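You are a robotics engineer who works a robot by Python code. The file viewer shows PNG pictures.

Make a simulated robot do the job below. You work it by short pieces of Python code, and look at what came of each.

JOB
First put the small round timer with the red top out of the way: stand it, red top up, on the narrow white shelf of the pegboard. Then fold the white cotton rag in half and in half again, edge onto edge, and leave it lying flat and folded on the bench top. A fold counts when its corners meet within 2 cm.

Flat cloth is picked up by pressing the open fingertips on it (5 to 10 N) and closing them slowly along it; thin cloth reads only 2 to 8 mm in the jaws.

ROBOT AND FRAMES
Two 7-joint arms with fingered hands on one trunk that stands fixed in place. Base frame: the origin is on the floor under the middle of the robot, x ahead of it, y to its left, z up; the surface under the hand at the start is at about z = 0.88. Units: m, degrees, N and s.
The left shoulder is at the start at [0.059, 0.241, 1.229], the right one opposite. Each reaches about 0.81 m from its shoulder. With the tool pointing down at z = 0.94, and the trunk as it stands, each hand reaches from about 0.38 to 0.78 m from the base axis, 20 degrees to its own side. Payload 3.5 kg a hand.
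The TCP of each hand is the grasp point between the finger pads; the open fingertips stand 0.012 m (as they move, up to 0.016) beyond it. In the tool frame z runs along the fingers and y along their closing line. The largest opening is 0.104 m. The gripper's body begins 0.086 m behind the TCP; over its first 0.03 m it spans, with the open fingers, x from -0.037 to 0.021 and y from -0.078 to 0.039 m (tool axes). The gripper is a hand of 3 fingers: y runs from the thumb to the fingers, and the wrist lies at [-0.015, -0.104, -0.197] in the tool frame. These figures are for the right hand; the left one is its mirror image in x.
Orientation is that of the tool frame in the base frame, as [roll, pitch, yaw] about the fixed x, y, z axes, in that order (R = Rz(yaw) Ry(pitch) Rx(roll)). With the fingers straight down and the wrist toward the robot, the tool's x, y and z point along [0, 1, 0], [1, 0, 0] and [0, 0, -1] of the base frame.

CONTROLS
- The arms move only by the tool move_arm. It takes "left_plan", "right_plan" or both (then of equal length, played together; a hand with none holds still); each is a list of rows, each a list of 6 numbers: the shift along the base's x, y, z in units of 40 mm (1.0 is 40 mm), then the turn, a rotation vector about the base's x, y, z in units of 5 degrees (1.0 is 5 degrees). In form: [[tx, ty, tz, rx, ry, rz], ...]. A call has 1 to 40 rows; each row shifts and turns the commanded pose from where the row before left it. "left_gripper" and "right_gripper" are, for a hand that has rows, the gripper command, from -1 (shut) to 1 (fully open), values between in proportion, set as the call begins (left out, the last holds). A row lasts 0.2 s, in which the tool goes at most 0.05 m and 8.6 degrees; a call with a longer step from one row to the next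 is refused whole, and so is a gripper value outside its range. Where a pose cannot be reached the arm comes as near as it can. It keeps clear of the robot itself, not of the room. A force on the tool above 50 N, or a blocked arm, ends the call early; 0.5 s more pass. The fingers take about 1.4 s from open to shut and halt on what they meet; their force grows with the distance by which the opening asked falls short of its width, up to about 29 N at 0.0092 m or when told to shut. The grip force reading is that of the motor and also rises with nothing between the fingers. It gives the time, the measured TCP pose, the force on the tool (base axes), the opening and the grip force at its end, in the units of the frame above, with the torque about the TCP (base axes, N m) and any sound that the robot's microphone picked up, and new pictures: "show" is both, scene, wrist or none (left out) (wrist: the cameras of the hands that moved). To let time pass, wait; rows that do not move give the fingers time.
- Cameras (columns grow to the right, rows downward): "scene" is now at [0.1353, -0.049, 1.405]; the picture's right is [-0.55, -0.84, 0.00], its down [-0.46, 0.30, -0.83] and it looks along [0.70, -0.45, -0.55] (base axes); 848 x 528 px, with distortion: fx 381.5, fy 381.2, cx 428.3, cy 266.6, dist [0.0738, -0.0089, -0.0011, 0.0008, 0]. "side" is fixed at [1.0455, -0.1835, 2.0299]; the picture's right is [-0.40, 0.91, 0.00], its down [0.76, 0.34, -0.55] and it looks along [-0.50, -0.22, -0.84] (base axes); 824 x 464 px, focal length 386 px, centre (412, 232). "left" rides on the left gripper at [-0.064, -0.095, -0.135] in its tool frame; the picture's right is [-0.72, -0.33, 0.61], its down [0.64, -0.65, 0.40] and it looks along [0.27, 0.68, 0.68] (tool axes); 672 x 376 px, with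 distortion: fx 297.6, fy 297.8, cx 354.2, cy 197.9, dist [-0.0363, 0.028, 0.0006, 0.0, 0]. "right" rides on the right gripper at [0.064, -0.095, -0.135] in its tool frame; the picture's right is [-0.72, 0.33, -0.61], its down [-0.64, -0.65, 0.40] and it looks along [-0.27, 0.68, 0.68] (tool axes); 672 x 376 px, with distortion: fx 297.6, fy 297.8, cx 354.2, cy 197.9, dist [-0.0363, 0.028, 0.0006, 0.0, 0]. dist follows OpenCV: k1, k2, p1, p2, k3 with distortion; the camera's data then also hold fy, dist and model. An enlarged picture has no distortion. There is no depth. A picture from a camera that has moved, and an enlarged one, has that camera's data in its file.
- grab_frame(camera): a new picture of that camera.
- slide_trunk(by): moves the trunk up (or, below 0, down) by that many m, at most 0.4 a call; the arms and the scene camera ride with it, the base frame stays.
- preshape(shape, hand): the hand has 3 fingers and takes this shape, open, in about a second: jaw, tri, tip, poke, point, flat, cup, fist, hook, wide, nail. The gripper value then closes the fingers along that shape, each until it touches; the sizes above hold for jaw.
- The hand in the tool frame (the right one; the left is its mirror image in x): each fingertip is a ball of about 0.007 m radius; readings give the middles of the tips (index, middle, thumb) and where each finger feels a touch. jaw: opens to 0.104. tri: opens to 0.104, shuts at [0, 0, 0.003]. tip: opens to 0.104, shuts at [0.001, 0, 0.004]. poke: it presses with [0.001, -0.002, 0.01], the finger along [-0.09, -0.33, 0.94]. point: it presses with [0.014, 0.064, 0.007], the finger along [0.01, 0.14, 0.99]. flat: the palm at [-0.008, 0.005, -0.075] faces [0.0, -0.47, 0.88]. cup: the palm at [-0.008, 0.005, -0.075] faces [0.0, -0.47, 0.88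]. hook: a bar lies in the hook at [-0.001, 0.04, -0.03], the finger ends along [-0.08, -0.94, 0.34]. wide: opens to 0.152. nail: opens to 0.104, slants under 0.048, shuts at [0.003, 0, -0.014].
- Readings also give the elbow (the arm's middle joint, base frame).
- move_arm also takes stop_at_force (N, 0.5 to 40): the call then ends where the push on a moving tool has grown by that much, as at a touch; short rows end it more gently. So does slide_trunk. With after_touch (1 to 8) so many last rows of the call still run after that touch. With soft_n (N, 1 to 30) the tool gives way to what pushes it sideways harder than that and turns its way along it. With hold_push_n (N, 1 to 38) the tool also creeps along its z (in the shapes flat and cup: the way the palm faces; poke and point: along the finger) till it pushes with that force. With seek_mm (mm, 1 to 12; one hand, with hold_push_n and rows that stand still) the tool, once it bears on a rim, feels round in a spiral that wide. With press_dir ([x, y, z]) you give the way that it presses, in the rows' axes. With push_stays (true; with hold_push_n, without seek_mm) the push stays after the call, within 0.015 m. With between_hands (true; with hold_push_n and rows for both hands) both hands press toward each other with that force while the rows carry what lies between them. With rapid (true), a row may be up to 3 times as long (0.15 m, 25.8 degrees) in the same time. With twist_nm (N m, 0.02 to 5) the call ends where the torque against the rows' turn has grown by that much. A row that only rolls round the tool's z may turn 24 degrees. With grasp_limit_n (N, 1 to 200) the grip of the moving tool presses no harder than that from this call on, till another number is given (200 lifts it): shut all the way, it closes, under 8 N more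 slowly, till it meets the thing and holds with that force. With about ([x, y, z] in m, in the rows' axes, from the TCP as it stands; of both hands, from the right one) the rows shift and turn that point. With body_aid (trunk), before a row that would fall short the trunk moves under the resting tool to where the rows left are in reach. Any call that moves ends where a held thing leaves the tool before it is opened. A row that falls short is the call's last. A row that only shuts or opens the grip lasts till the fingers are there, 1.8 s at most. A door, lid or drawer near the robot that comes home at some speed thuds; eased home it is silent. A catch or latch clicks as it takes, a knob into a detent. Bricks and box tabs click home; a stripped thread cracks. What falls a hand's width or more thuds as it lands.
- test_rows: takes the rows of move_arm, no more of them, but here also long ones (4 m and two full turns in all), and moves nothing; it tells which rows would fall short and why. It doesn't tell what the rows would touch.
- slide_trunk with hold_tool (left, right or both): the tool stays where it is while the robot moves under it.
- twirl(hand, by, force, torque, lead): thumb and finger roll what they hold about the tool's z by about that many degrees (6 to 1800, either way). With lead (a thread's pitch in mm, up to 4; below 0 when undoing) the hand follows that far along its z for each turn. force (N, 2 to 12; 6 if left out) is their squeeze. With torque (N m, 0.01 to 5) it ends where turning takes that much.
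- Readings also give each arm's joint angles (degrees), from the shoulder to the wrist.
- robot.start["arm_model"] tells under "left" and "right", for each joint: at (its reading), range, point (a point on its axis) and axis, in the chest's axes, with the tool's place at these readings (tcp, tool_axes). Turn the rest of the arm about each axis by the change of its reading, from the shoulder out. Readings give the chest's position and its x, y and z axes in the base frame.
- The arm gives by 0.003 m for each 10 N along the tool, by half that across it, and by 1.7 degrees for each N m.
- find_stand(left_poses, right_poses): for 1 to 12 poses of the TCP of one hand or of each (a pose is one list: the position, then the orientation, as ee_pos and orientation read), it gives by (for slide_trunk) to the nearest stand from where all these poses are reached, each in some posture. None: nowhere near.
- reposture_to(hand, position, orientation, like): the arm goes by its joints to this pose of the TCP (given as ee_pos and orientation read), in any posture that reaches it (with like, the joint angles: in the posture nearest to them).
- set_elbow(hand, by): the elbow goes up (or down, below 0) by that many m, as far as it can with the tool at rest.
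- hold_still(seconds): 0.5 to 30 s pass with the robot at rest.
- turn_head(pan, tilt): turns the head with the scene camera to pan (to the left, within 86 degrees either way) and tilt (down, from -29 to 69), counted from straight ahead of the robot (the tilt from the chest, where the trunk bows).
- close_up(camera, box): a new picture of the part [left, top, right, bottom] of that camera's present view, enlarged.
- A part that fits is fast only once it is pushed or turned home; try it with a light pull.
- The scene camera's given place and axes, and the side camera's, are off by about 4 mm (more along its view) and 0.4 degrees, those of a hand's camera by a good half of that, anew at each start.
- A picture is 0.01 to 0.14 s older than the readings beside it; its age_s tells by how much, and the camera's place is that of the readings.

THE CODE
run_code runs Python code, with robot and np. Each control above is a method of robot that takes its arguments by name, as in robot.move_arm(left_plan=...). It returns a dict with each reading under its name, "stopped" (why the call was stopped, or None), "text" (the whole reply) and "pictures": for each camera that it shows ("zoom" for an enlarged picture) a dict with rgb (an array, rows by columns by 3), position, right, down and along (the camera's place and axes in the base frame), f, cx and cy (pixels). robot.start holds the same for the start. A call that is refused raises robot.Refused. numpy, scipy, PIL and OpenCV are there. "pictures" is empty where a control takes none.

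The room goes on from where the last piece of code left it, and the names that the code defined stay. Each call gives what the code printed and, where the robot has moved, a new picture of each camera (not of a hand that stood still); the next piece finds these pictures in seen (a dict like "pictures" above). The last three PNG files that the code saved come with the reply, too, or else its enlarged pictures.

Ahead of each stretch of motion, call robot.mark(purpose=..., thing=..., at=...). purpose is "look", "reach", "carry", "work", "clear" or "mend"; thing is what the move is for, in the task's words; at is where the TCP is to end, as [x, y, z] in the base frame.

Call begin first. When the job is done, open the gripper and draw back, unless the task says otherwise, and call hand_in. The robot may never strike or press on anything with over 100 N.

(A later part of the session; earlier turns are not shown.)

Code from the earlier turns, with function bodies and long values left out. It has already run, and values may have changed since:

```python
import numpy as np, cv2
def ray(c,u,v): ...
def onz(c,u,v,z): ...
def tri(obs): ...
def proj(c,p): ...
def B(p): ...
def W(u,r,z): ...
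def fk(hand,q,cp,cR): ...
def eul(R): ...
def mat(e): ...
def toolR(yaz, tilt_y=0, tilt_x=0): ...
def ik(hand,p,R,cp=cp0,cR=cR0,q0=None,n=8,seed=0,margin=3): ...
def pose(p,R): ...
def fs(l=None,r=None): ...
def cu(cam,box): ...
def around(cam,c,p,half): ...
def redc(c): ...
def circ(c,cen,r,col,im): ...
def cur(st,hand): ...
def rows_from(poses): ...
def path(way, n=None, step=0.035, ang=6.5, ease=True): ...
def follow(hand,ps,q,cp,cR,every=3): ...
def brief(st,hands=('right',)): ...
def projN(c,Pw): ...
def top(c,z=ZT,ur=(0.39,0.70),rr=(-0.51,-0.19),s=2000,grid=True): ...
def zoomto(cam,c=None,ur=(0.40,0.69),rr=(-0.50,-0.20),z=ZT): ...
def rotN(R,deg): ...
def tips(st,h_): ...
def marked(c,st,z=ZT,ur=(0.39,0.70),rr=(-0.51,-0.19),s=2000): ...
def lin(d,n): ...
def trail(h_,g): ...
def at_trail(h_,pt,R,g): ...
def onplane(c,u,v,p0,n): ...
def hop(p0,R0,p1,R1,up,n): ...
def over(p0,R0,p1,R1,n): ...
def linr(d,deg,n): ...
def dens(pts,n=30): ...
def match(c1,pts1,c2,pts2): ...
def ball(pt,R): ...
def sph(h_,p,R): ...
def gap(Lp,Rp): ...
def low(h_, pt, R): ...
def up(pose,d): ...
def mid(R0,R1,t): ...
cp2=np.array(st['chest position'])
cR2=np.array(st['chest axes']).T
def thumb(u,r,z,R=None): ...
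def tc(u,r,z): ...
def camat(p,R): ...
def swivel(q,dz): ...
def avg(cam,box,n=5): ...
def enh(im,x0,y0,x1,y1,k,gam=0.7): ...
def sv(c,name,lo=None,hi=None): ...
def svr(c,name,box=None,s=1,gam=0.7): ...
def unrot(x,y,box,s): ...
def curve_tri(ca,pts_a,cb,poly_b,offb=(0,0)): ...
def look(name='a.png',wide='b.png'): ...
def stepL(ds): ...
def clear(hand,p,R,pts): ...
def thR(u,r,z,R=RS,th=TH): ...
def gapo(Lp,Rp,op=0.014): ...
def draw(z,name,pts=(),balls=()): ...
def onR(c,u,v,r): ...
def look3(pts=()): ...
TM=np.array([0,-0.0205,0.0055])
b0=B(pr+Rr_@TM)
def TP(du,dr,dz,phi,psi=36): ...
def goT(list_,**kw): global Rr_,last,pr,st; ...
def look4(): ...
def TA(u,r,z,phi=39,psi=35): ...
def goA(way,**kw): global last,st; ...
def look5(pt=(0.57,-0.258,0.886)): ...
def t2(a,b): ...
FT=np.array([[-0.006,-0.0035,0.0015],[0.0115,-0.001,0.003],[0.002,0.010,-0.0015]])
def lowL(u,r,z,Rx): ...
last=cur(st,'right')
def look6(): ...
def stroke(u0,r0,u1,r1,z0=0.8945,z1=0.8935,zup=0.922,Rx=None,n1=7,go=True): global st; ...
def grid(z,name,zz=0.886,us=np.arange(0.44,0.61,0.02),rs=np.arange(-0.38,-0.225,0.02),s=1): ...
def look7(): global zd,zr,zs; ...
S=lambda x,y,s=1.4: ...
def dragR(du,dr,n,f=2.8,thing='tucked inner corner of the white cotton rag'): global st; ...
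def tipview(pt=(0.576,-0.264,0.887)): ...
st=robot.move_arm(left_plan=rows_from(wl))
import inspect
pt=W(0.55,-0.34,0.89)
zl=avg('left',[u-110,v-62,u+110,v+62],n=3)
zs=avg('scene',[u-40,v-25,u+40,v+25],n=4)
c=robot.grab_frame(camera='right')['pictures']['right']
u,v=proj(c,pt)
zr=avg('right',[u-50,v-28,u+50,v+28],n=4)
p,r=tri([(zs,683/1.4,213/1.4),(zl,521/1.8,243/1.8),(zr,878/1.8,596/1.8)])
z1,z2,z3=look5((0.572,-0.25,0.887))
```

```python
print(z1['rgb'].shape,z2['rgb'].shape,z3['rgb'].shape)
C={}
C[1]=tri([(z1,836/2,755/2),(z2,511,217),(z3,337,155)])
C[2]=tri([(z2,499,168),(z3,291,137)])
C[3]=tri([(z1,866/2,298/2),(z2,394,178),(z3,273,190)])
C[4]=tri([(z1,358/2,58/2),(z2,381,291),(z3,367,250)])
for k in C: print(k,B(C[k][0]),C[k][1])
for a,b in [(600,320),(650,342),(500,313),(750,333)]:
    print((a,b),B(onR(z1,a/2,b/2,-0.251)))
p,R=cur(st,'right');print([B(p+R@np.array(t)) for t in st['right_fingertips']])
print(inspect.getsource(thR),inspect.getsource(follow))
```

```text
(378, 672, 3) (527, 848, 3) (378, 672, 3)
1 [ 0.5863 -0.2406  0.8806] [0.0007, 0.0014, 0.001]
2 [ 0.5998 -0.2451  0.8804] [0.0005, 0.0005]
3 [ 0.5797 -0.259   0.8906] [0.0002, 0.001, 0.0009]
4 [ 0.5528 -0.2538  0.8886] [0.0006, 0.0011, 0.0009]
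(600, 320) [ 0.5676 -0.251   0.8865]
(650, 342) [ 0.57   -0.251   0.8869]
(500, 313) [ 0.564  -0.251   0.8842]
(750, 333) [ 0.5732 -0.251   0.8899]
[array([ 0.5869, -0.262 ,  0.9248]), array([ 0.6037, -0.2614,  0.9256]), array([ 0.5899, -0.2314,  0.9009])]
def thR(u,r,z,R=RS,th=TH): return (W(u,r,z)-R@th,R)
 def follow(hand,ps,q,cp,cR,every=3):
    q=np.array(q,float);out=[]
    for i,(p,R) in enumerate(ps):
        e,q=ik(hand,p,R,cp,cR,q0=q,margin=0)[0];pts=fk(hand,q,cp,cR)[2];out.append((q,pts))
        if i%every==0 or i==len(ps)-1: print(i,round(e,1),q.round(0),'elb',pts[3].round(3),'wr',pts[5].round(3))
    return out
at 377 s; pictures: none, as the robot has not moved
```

```python
from scipy.interpolate import interp1d
def match(ca,ptsa,cb,ptsb):
    pb=np.array(ptsb,float);t=np.linspace(0,len(pb)-1,200);pp=interp1d(np.arange(len(pb)),pb,axis=0)(t)
    for a in ptsa:
        best=min((tri([(ca,*a),(cb,*b)]) for b in pp),key=lambda x:x[1][0]);print(a,B(best[0]),best[1])
print('right edge of layer 3')
match(z1,[(a/2,b/2) for a,b in [(200,168),(350,248),(500,308),(600,336),(700,342),(780,326),(866,298)]],z2,[(390,400),(396,340),(405,290),(413,250),(415,225),(411,205),(403,188),(394,178)])
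print('far edge of layer 3')
match(z1,[(a/2,b/2) for a,b in [(765,312),(735,260),(722,200),(720,80),(715,5)]],z2,[(394,178),(385,195),(370,205),(345,211),(310,209),(270,202),(230,198),(150,203)])
q=st['right_joint angles']
for phi,psi in [(30,39),(22,39),(22,45),(15,42)]:
    print(phi,psi);o=follow('right',path([cur(st,'right'),TA(0.584,-0.250,0.8895,phi,psi)],n=4),q,cp2,cR2,every=4)
```

```text
right edge of layer 3
(100.0, 84.0) [ 0.5493 -0.249   0.8832] [0.0, 0.0]
(175.0, 124.0) [ 0.5568 -0.2503  0.8833] [0.0, 0.0]
(250.0, 154.0) [ 0.564  -0.2513  0.8842] [0.0, 0.0]
(300.0, 168.0) [ 0.5684 -0.2518  0.8855] [0.0, 0.0]
(350.0, 171.0) [ 0.5724 -0.2525  0.8875] [0.0, 0.0]
(390.0, 163.0) [ 0.5752 -0.2539  0.8896] [0.0, 0.0]
(433.0, 149.0) [ 0.5787 -0.2572  0.8915] [0.0, 0.0]
far edge of layer 3
(382.5, 156.0) [ 0.5785 -0.2645  0.8849] [0.0, 0.0]
(367.5, 130.0) [ 0.5762 -0.2662  0.8855] [0.0001, 0.0001]
(361.0, 100.0) [ 0.573  -0.2647  0.8883] [0.0001, 0.0001]
(360.0, 40.0) [ 0.5665 -0.2581  0.8958] [0.0, 0.0]
(357.5, 2.5) [ 0.5631 -0.256   0.8993] [0.0, 0.0]
30 39
0 0.0 [ 155.   75. -147.  119.   45.    1.   49.] elb [ 0.21  -0.528  1.074] wr [ 0.44  -0.385  1.004]
4 0.0 [ 154.   66. -146.  117.   83.   -5.   18.] elb [ 0.244 -0.509  1.107] wr [ 0.464 -0.357  1.023]
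22 39
0 0.0 [ 155.   75. -147.  119.   45.    1.   49.] elb [ 0.21  -0.528  1.074] wr [ 0.44  -0.385  1.004]
4 0.0 [ 147.   65. -134.  114.   95.  -18.    7.] elb [ 0.256 -0.504  1.102] wr [ 0.48  -0.345  1.046]
22 45
0 0.0 [ 155.   75. -147.  119.   45.    1.   49.] elb [ 0.21  -0.528  1.074] wr [ 0.44  -0.385  1.004]
4 0.0 [ 155.   59. -146.  110.  -41.   14.  145.] elb [ 0.262 -0.492  1.13 ] wr [ 0.492 -0.356  1.046]
15 42
0 0.0 [ 155.   75. -147.  119.   45.    1.   49.] elb [ 0.21  -0.528  1.074] wr [ 0.44  -0.385  1.004]
4 0.0 [ 145.   61. -130.  109.  108.  -27.   -4.] elb [ 0.273 -0.493  1.111] wr [ 0.501 -0.337  1.064]
at 377 s; pictures: none, as the robot has not moved
```

```python
CP=np.array([0.003,0,0.0035])
def PP(u,r,z,phi=8,psi=42):
    R_=toolR(psi,0,-phi);return (W(u,r,z)-R_@CP,R_)
tg=PP(0.5775,-0.256,0.892)
way=path([cur(st,'right'),PP(0.580,-0.254,0.907),PP(0.5775,-0.256,0.896)],n=9)
o=follow('right',way,st['right_joint angles'],cp2,cR2,every=2)
print([gapo(cur(st,'left'),w) for w in way])
p,R=tg
for nm,t in [('idx',[0.006,0.013,0.0036]),('mid',[-0.011,0.014,0.0037]),('th',[0,-0.014,0.0033])]: print(nm,B(p+R@np.array(t)))
print(robot.test_rows(right_plan=rows_from(way))['text'])
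```

```text
0 0.0 [ 155.   75. -147.  119.   45.    1.   49.] elb [ 0.21  -0.528  1.074] wr [ 0.44  -0.385  1.004]
2 0.0 [ 157.   73. -147.  118.  -67.    5.  163.] elb [ 0.217 -0.523  1.088] wr [ 0.449 -0.38   1.023]
4 0.0 [ 159.   66. -147.  115.  -67.   14.  169.] elb [ 0.233 -0.51   1.114] wr [ 0.466 -0.368  1.051]
6 0.0 [ 159.   60. -145.  111.  -63.   23.  170.] elb [ 0.252 -0.493  1.138] wr [ 0.485 -0.35   1.075]
8 0.0 [ 158.   54. -143.  107.  -59.   29.  170.] elb [ 0.272 -0.473  1.155] wr [ 0.504 -0.332  1.091]
9 0.0 [ 157.   53. -144.  108.  -60.   27.  171.] elb [ 0.275 -0.472  1.155] wr [ 0.504 -0.329  1.08 ]
[0.076, 0.075, 0.072, 0.068, 0.063, 0.059, 0.054, 0.05, 0.046, 0.045]
idx [ 0.5752 -0.269   0.8937]
mid [ 0.5922 -0.2691  0.8938]
th [ 0.5798 -0.242   0.8902]
every row is in reach
right fingertips at the last pose, as now bent (base frame): [[0.601, -0.213, 0.9], [0.613, -0.225, 0.899], [0.577, -0.244, 0.895]]
at 379 s; pictures: scene, side
```

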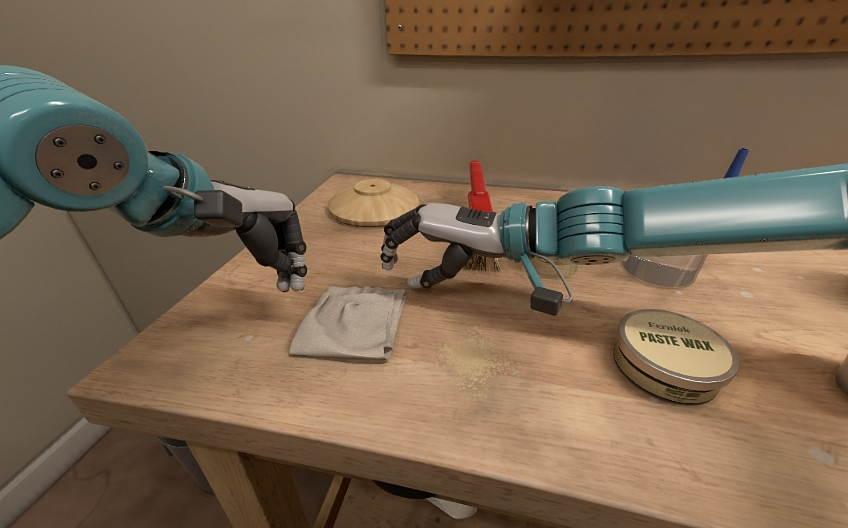

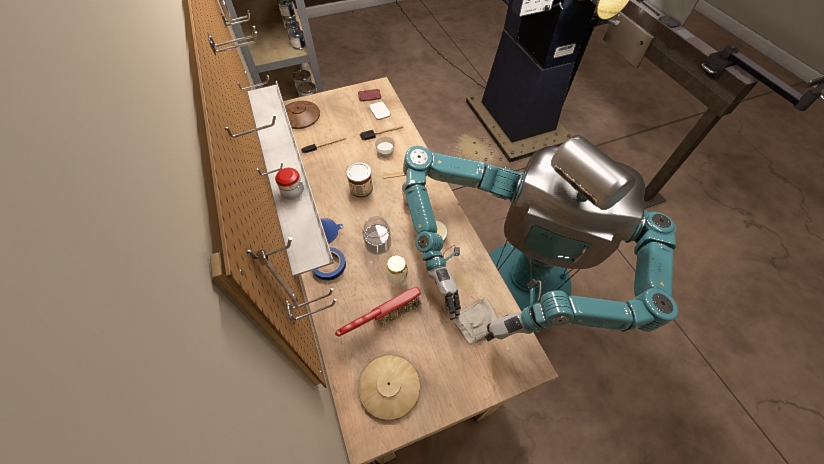

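```python
def goR(way,thing,purpose='mend',**kw):
    global st,last
    last=way[-1]
    robot.mark(purpose=purpose,thing=thing,at=[float(x) for x in way[-1][0]])
    st=robot.move_arm(right_plan=rows_from(way),**kw)
    brief(st,('right',));p,R=cur(st,'right');print('tips',[B(p+R@np.array(t)) for t in st['right_fingertips']])
way=path([cur(st,'right'),PP(0.583,-0.251,0.912,20,40.5),PP(0.5775,-0.256,0.902)],n=10)
goR(way,'inner corner of the white cotton rag',right_gripper=-0.73)
z1,z2,z3=look5((0.577,-0.256,0.892))
```

```text
t 383.9 stopped None
right {'ee_pos': [0.5912, -0.2307, 0.9071], 'orientation': [171.8, -0.1, 132.0], 'ft_force': [-0.1, 0.8, -0.7], 'grip_width': 0.0149, 'gripper_force': 0.0, 'fingertips': [[0.0059, 0.0144, 0.0041], [-0.0116, 0.0138, 0.0027], [0.0003, -0.0147, 0.0032]], 'joint angles': [157.6, 54.2, -142.4, 107.9, -60.6, 29.5, 171.5], 'elbow': [0.2736, -0.4769, 1.1504]}
tips [array([ 0.5761, -0.27  ,  0.9051]), array([ 0.5935, -0.2683,  0.9064]), array([ 0.5801, -0.2409,  0.9018])]
at 386 s; pictures: scene, right, side, a.png, b.png, c.png
```

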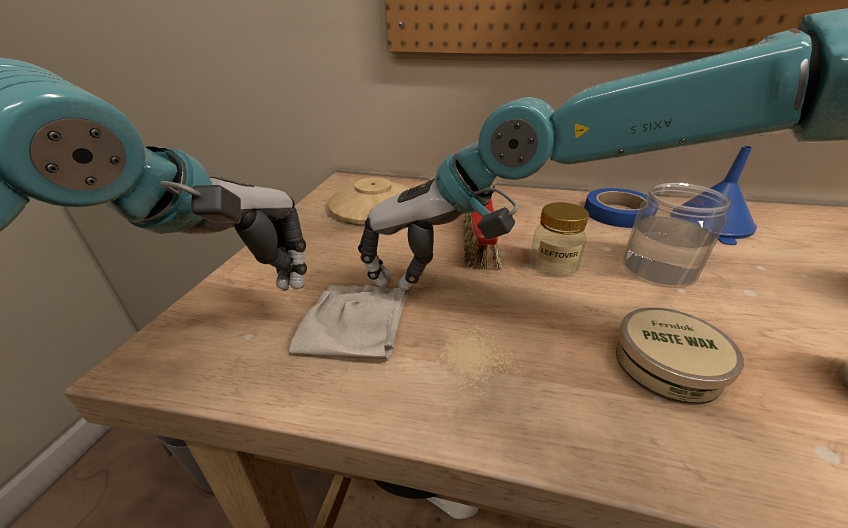

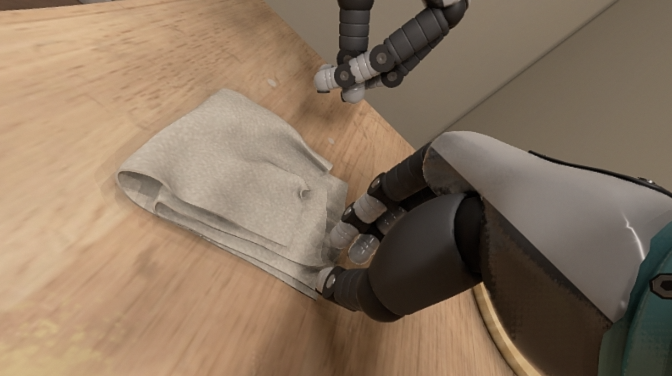

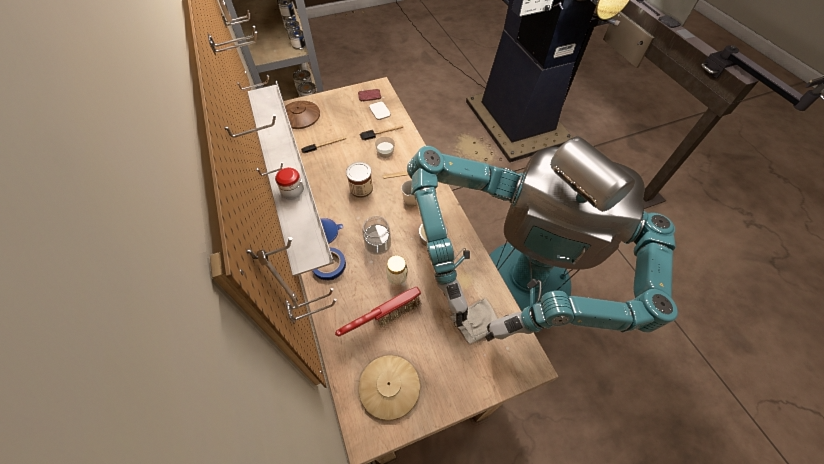

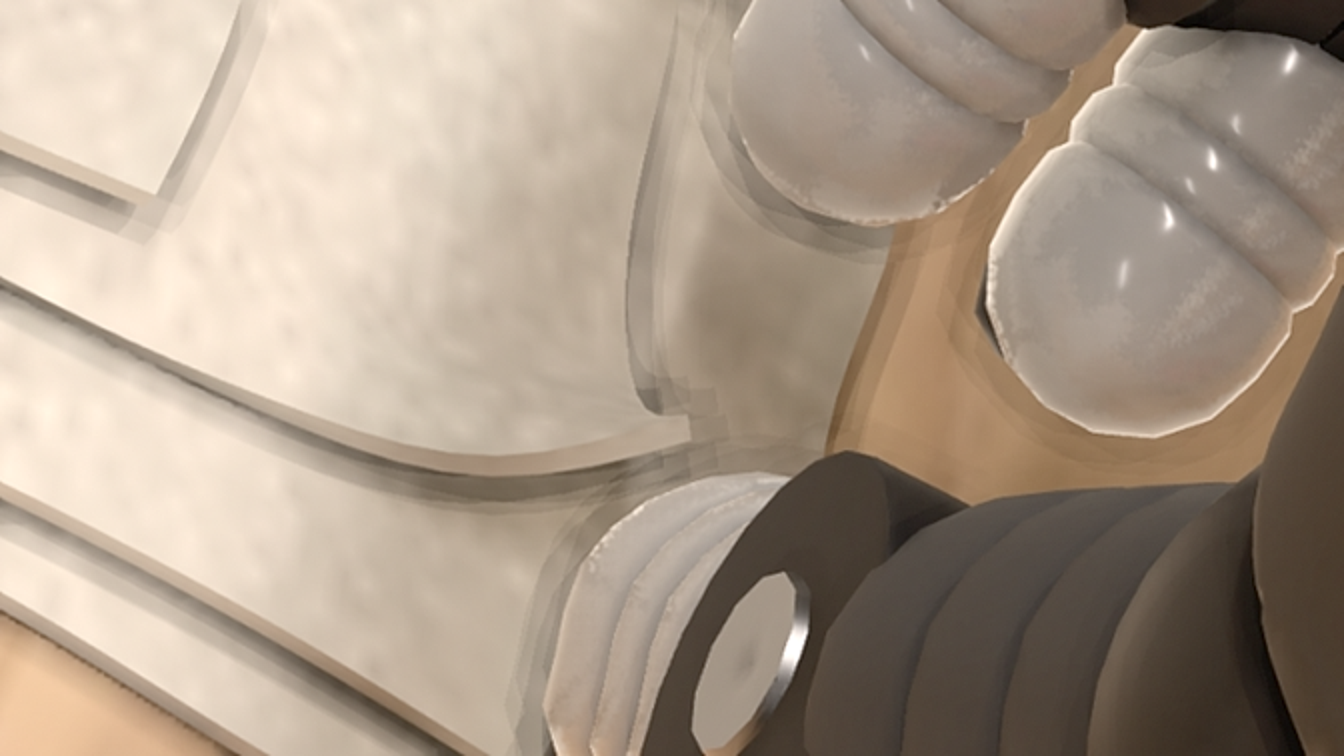

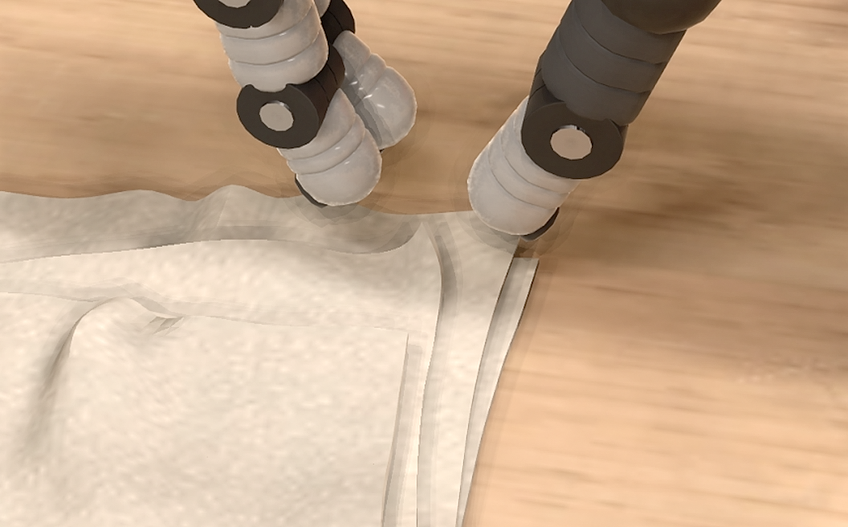

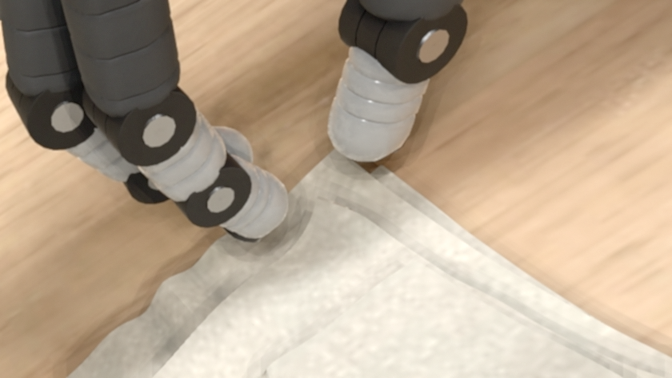

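```python
for nm,o in [('idx',[(z1,872/2,85/2),(z2,338,164),(z3,250,203)]),('th',[(z2,512,192),(z3,368,122)]),('mid',[(z1,1138/2,288/2),(z2,375,108)]),('tip',[(z1,690/2,428/2),(z2,422,218),(z3,316,198)]),('c4',[(z1,160/2,205/2),(z2,409,330),(z3,411,258)])]:
    p,r=tri(o);print(nm,B(p),r)
print(B(last[0]),B(cur(st,'right')[0]))
```

```text
idx [ 0.579  -0.2723  0.9005] [0.0019, 0.0012, 0.0008]
th [ 0.5836 -0.2426  0.8973] [0.0002, 0.0002]
mid [ 0.5942 -0.2698  0.9024] [0.0012, 0.0012]
tip [ 0.5813 -0.2586  0.8889] [0.0017, 0.0014, 0.0006]
c4 [ 0.5544 -0.2532  0.8868] [0.0018, 0.0009, 0.0011]
[ 0.5805 -0.2554  0.9055] [ 0.5812 -0.2549  0.9071]
at 386 s; pictures: none, as the robot has not moved
```

```python
def stepR(ds,thing,purpose='mend',**kw):
    global st
    p,R=cur(st,'right');tot=np.sum(ds,0)
    robot.mark(purpose=purpose,thing=thing,at=[float(x) for x in p+W(*tot)])
    st=robot.move_arm(right_plan=stepL(ds),**kw)
    brief(st,('right',));p,R=cur(st,'right');print('tcp',B(p),'tips',[B(p+R@np.array(t)) for t in st['right_fingertips']])
stepR([(-0.001,-0.0005,-0.005),(-0.001,0,-0.004),(0,0,-0.002)],'inner corner of the white cotton rag')
z1,z2,z3=look5((0.577,-0.256,0.892))
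```

```text
t 387.5 stopped None
right {'ee_pos': [0.5901, -0.2294, 0.8945], 'orientation': [171.7, -0.1, 132.0], 'ft_force': [-0.1, -0.6, 0.1], 'grip_width': 0.0149, 'gripper_force': 0.0, 'fingertips': [[0.0059, 0.0144, 0.0041], [-0.0116, 0.0138, 0.0027], [0.0003, -0.0147, 0.0032]], 'joint angles': [157.0, 54.0, -143.5, 108.8, -62.0, 27.4, 172.5], 'elbow': [0.2732, -0.4724, 1.1514]}
tcp [ 0.5795 -0.2551  0.8945] tips [array([ 0.5744, -0.2702,  0.8925]), array([ 0.5918, -0.2685,  0.8938]), array([ 0.5784, -0.241 ,  0.8892])]
at 390 s; pictures: scene, right, side, a.png, b.png, c.png
```

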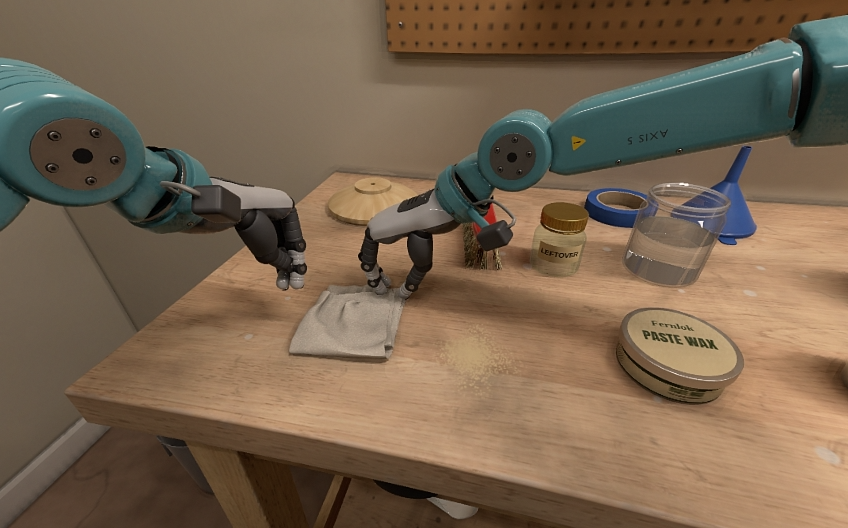

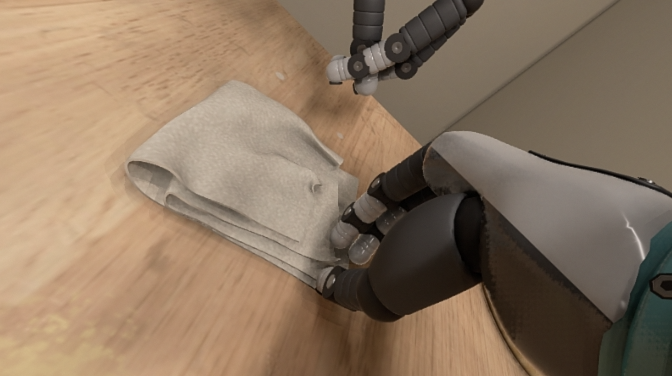

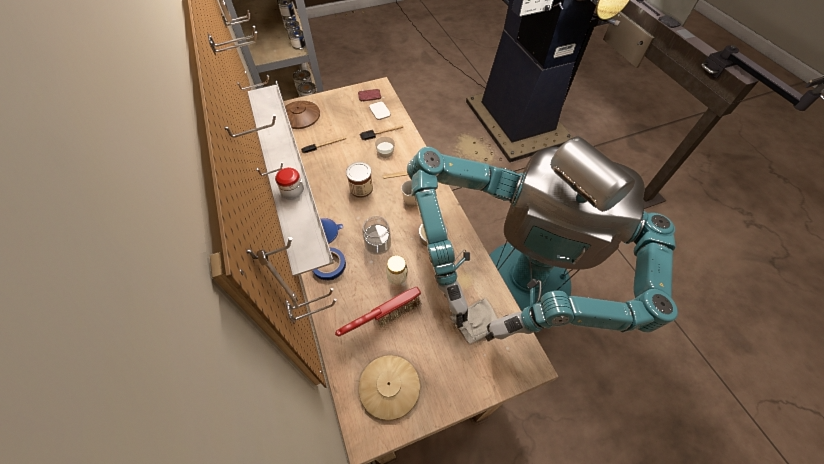

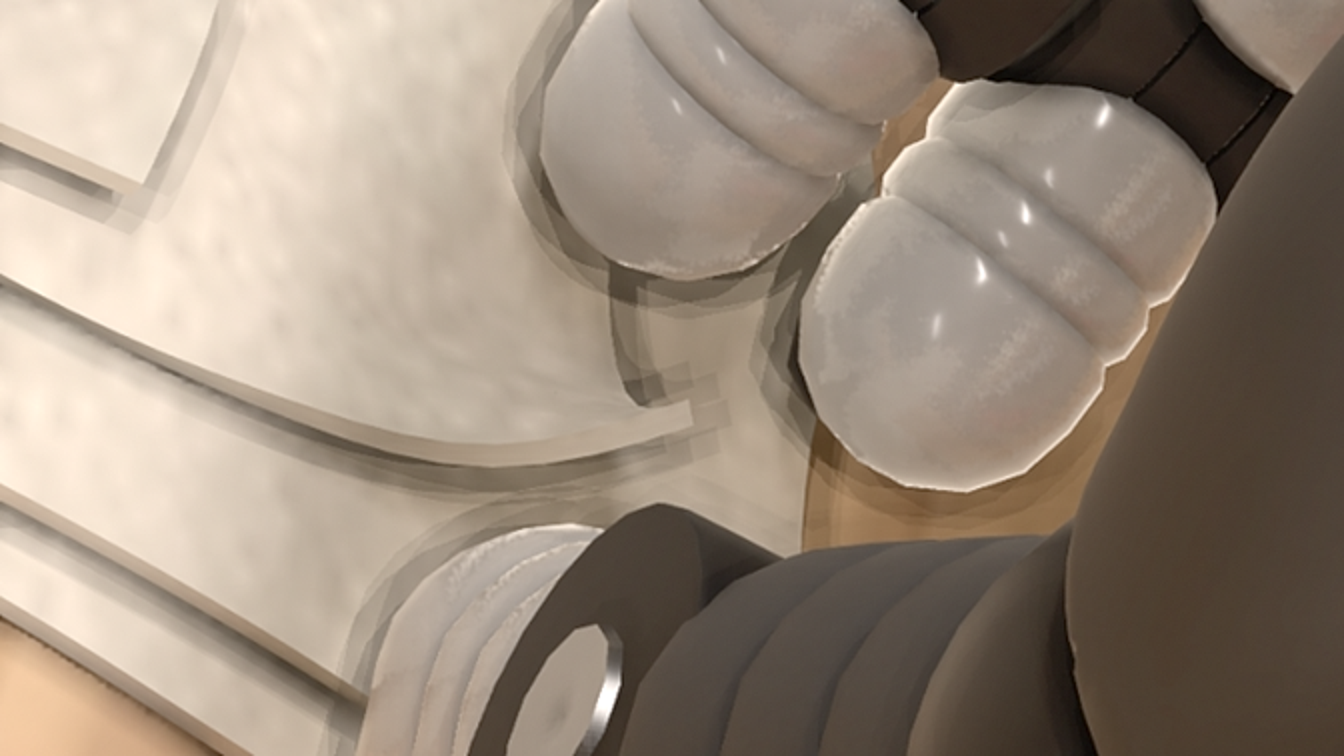

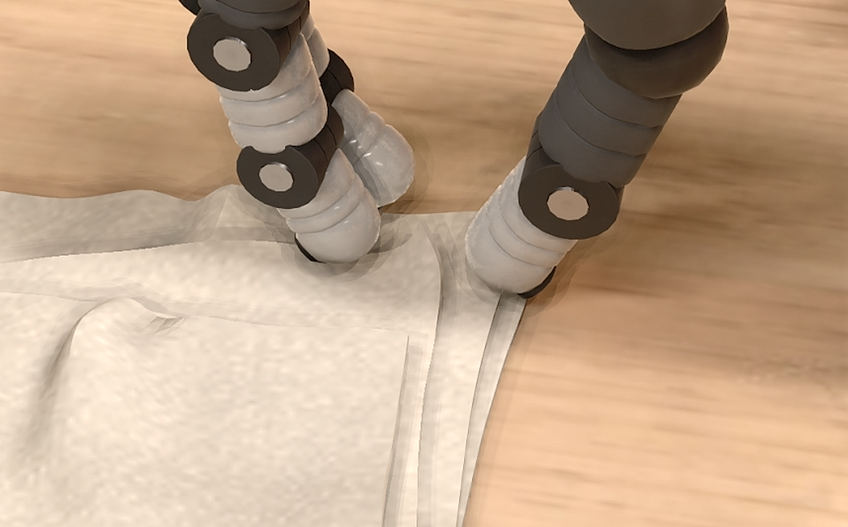

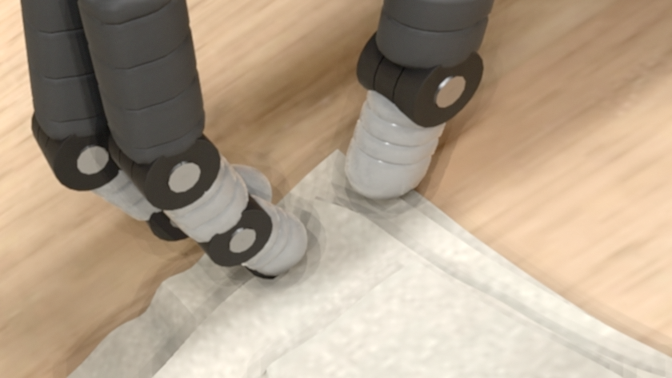

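```python
stepR([(0,0,0.0007),(0,0,0),(0,0,0),(0,0,0),(0,0,0)],'inner corner of the white cotton rag',right_gripper=-1,grasp_limit_n=4)
z1,z2,z3=look5((0.577,-0.256,0.892))
```

```text
t 391.6 stopped None
right {'ee_pos': [0.5892, -0.2285, 0.8963], 'orientation': [171.7, -0.1, 132.0], 'ft_force': [-0.3, 0.1, 0.6], 'mean force': [0.11, -0.19, 0.15], 'grip_width': 0.0, 'gripper_force': 4.3, 'fingertips': [[0.0058, 0.0034, 0.0041], [-0.0111, 0.0029, 0.0041], [0.0001, -0.004, 0.0034]], 'joint angles': [157.1, 54.0, -143.4, 108.8, -61.9, 27.6, 172.5], 'elbow': [0.2762, -0.475, 1.152]}
tcp [ 0.5782 -0.2551  0.8963] tips [array([ 0.5726, -0.2593,  0.8927]), array([ 0.5895, -0.2579,  0.8926]), array([ 0.5779, -0.2516,  0.8924])]
at 394 s; pictures: scene, right, side, a.png, b.png, c.png
```

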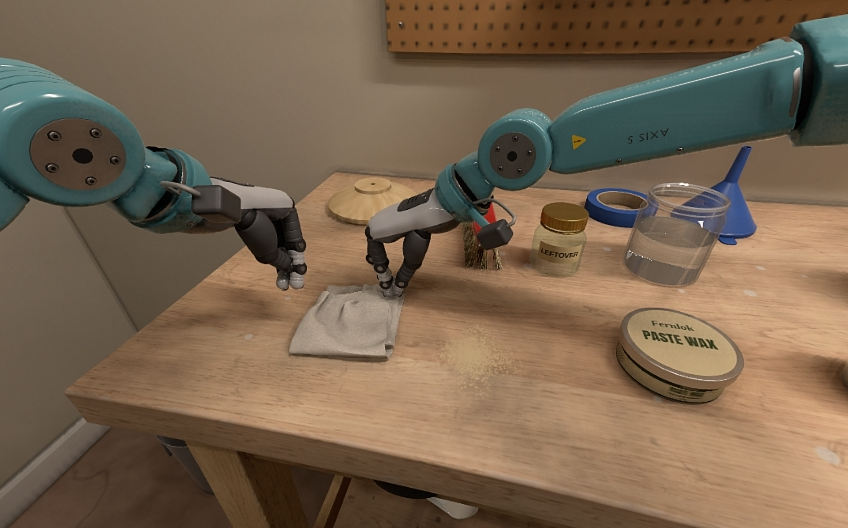

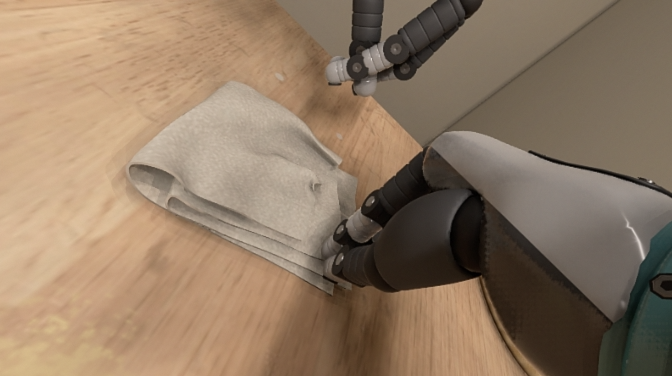

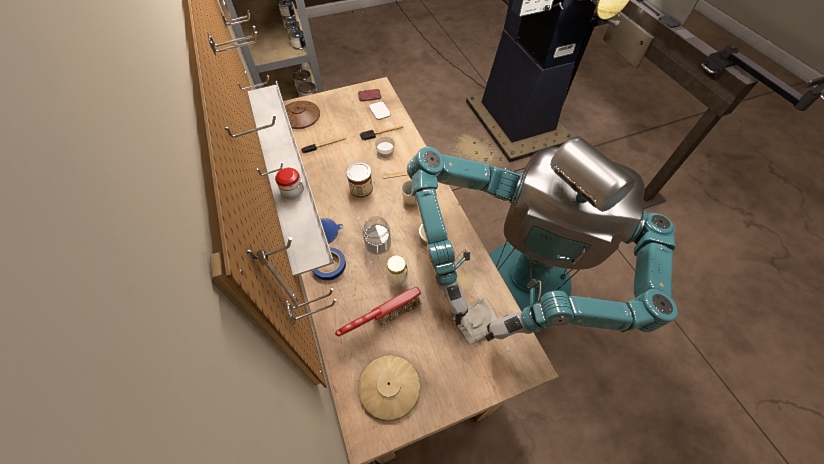

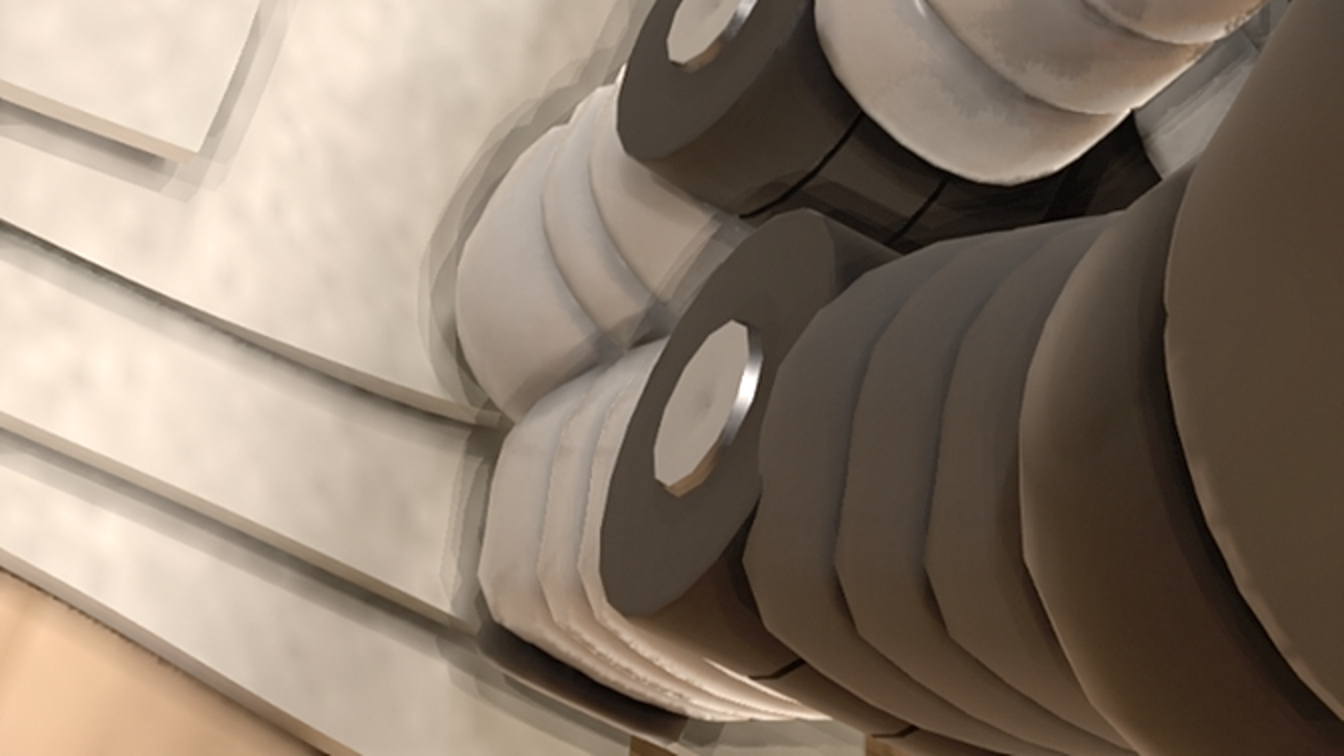

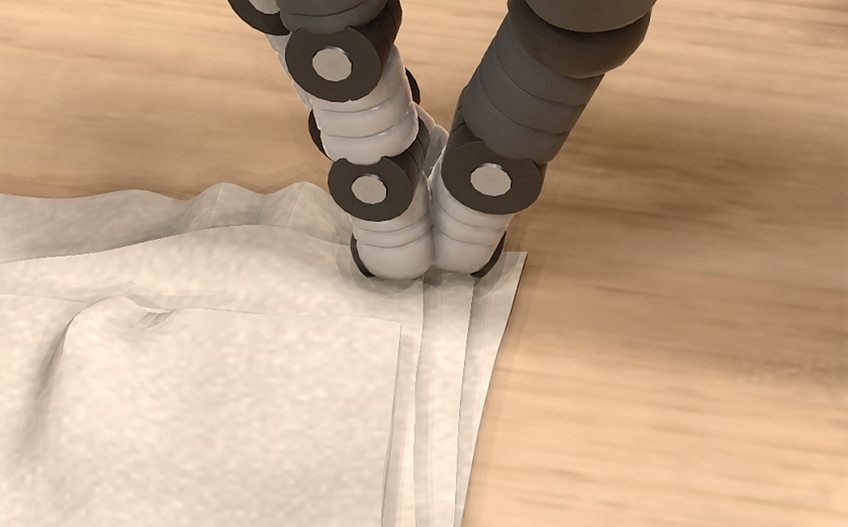

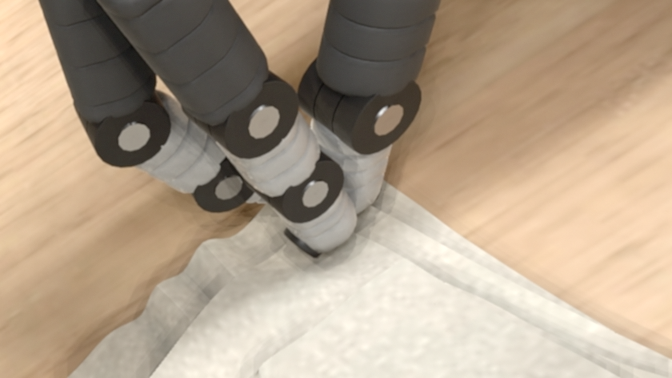

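```python
stepR([(0.001,0.001,0.003),(0.003,0.002,0.002),(0.003,0.002,0)],'inner corner of the white cotton rag')
z1,z2,z3=look5((0.577,-0.256,0.892))
```

```text
t 395.4 stopped None
right {'ee_pos': [0.5925, -0.2374, 0.9003], 'orientation': [171.7, -0.1, 132.0], 'ft_force': [-1.1, 0.6, 0.0], 'grip_width': 0.0, 'gripper_force': 4.1, 'fingertips': [[0.0054, 0.0038, 0.0037], [-0.0111, 0.0029, 0.0041], [-0.0017, -0.0046, 0.0046]], 'joint angles': [155.2, 56.0, -140.4, 107.5, -62.5, 30.3, 171.3], 'elbow': [0.2734, -0.4794, 1.1429]}
tcp [ 0.5868 -0.2511  0.9003] tips [array([ 0.5817, -0.2557,  0.8972]), array([ 0.5981, -0.254 ,  0.8966]), array([ 0.5883, -0.2471,  0.8951])]
at 398 s; pictures: scene, right, side, a.png, b.png, c.png
```

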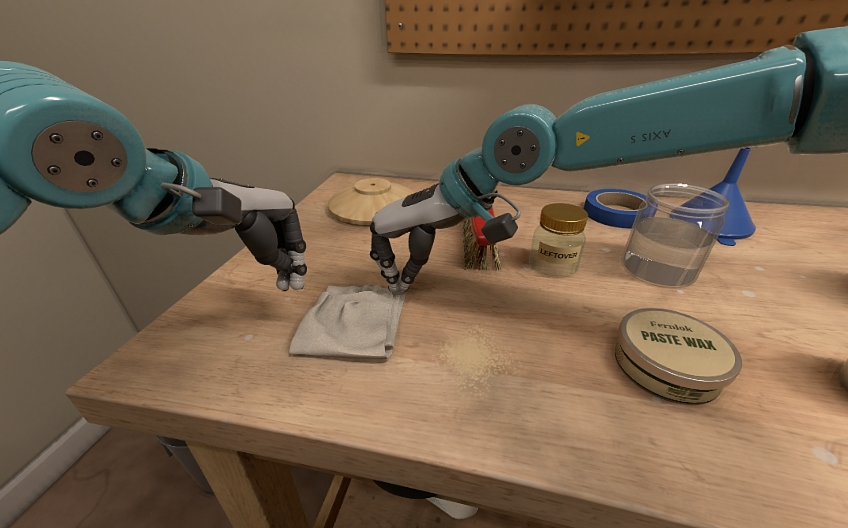

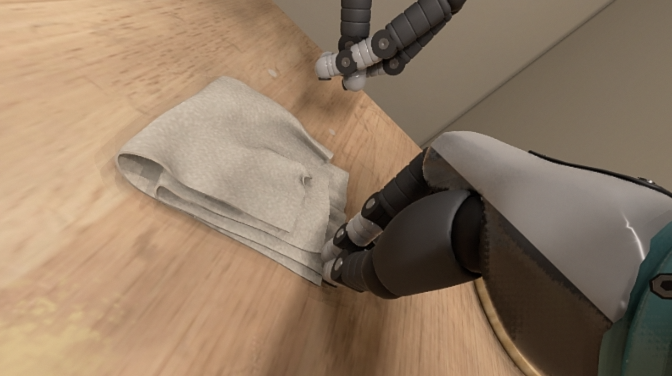

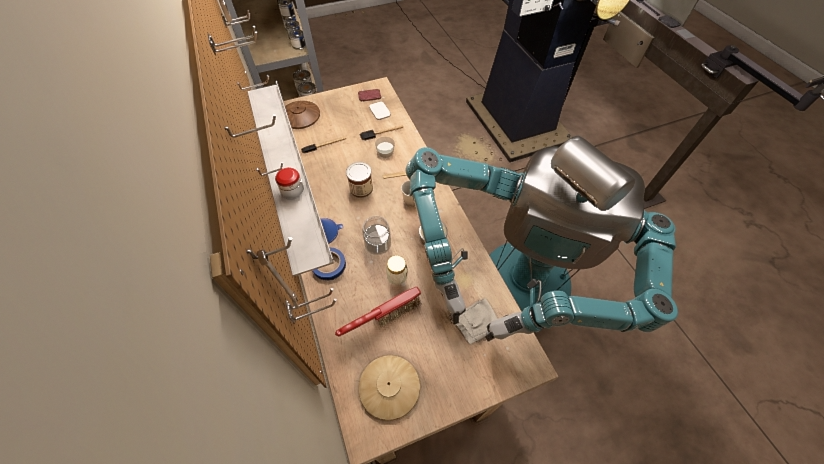

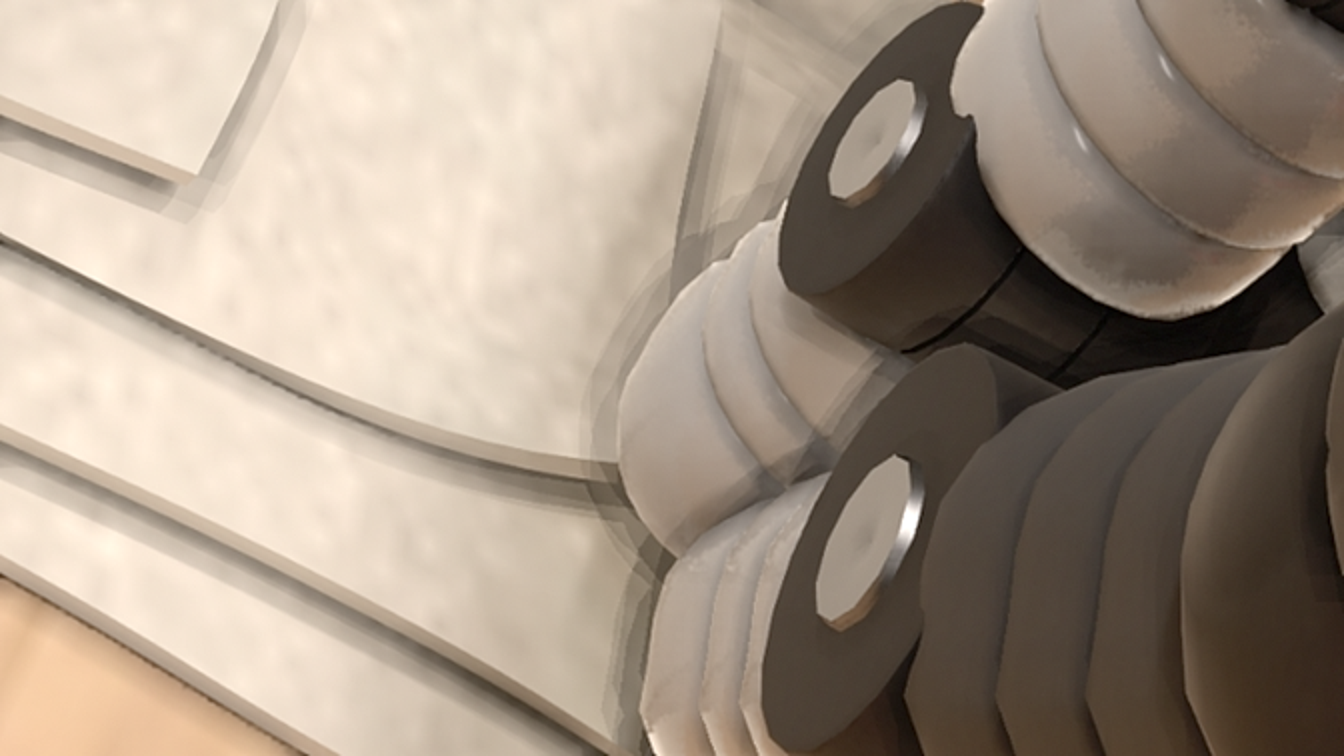

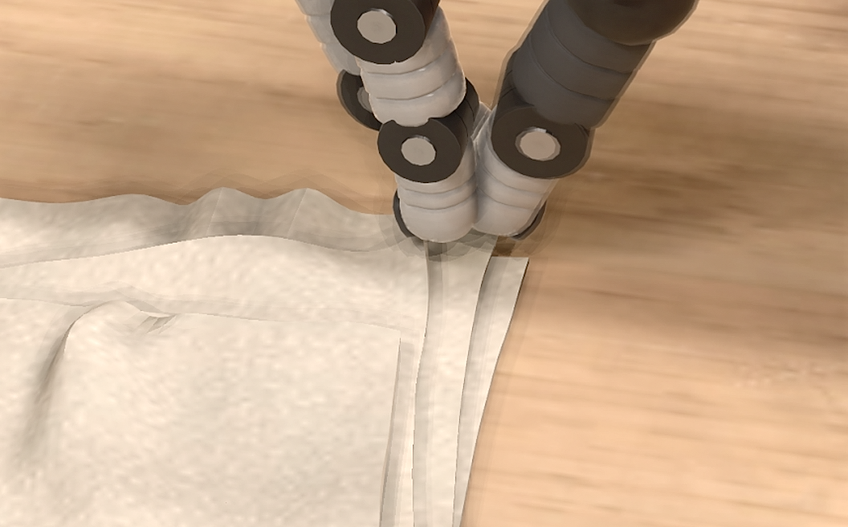

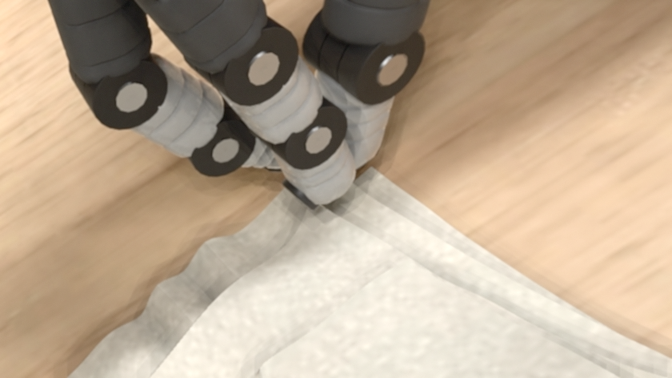

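```python
c=robot.grab_frame(camera='right')['pictures']['right'];u,v=proj(c,W(0.53,-0.243,0.884));print(B(c['position']))
zr=avg('right',[u-100,v-56,u+100,v+56],n=4);grid(zr,'a.png',zz=0.8825,us=np.arange(0.48,0.59,0.01),rs=[-0.25,-0.24,-0.23],s=2)
c=robot.grab_frame(camera='scene')['pictures']['scene'];u,v=proj(c,W(0.53,-0.243,0.884))
zs=avg('scene',[u-45,v-42,u+45,v+42],n=4);grid(zs,'b.png',zz=0.8825,us=np.arange(0.48,0.61,0.01),rs=[-0.25,-0.24,-0.23],s=1.6)
c=robot.grab_frame(camera='left')['pictures']['left'];u,v=proj(c,W(0.535,-0.243,0.884))
zl=avg('left',[u-100,v-56,u+100,v+56],n=4);grid(zl,'c.png',zz=0.8825,us=np.arange(0.48,0.61,0.01),rs=[-0.25,-0.24,-0.23],s=2)
```

```text
[ 0.5158 -0.1408  1.0222]
at 403 s; pictures: a.png, b.png, c.png
```

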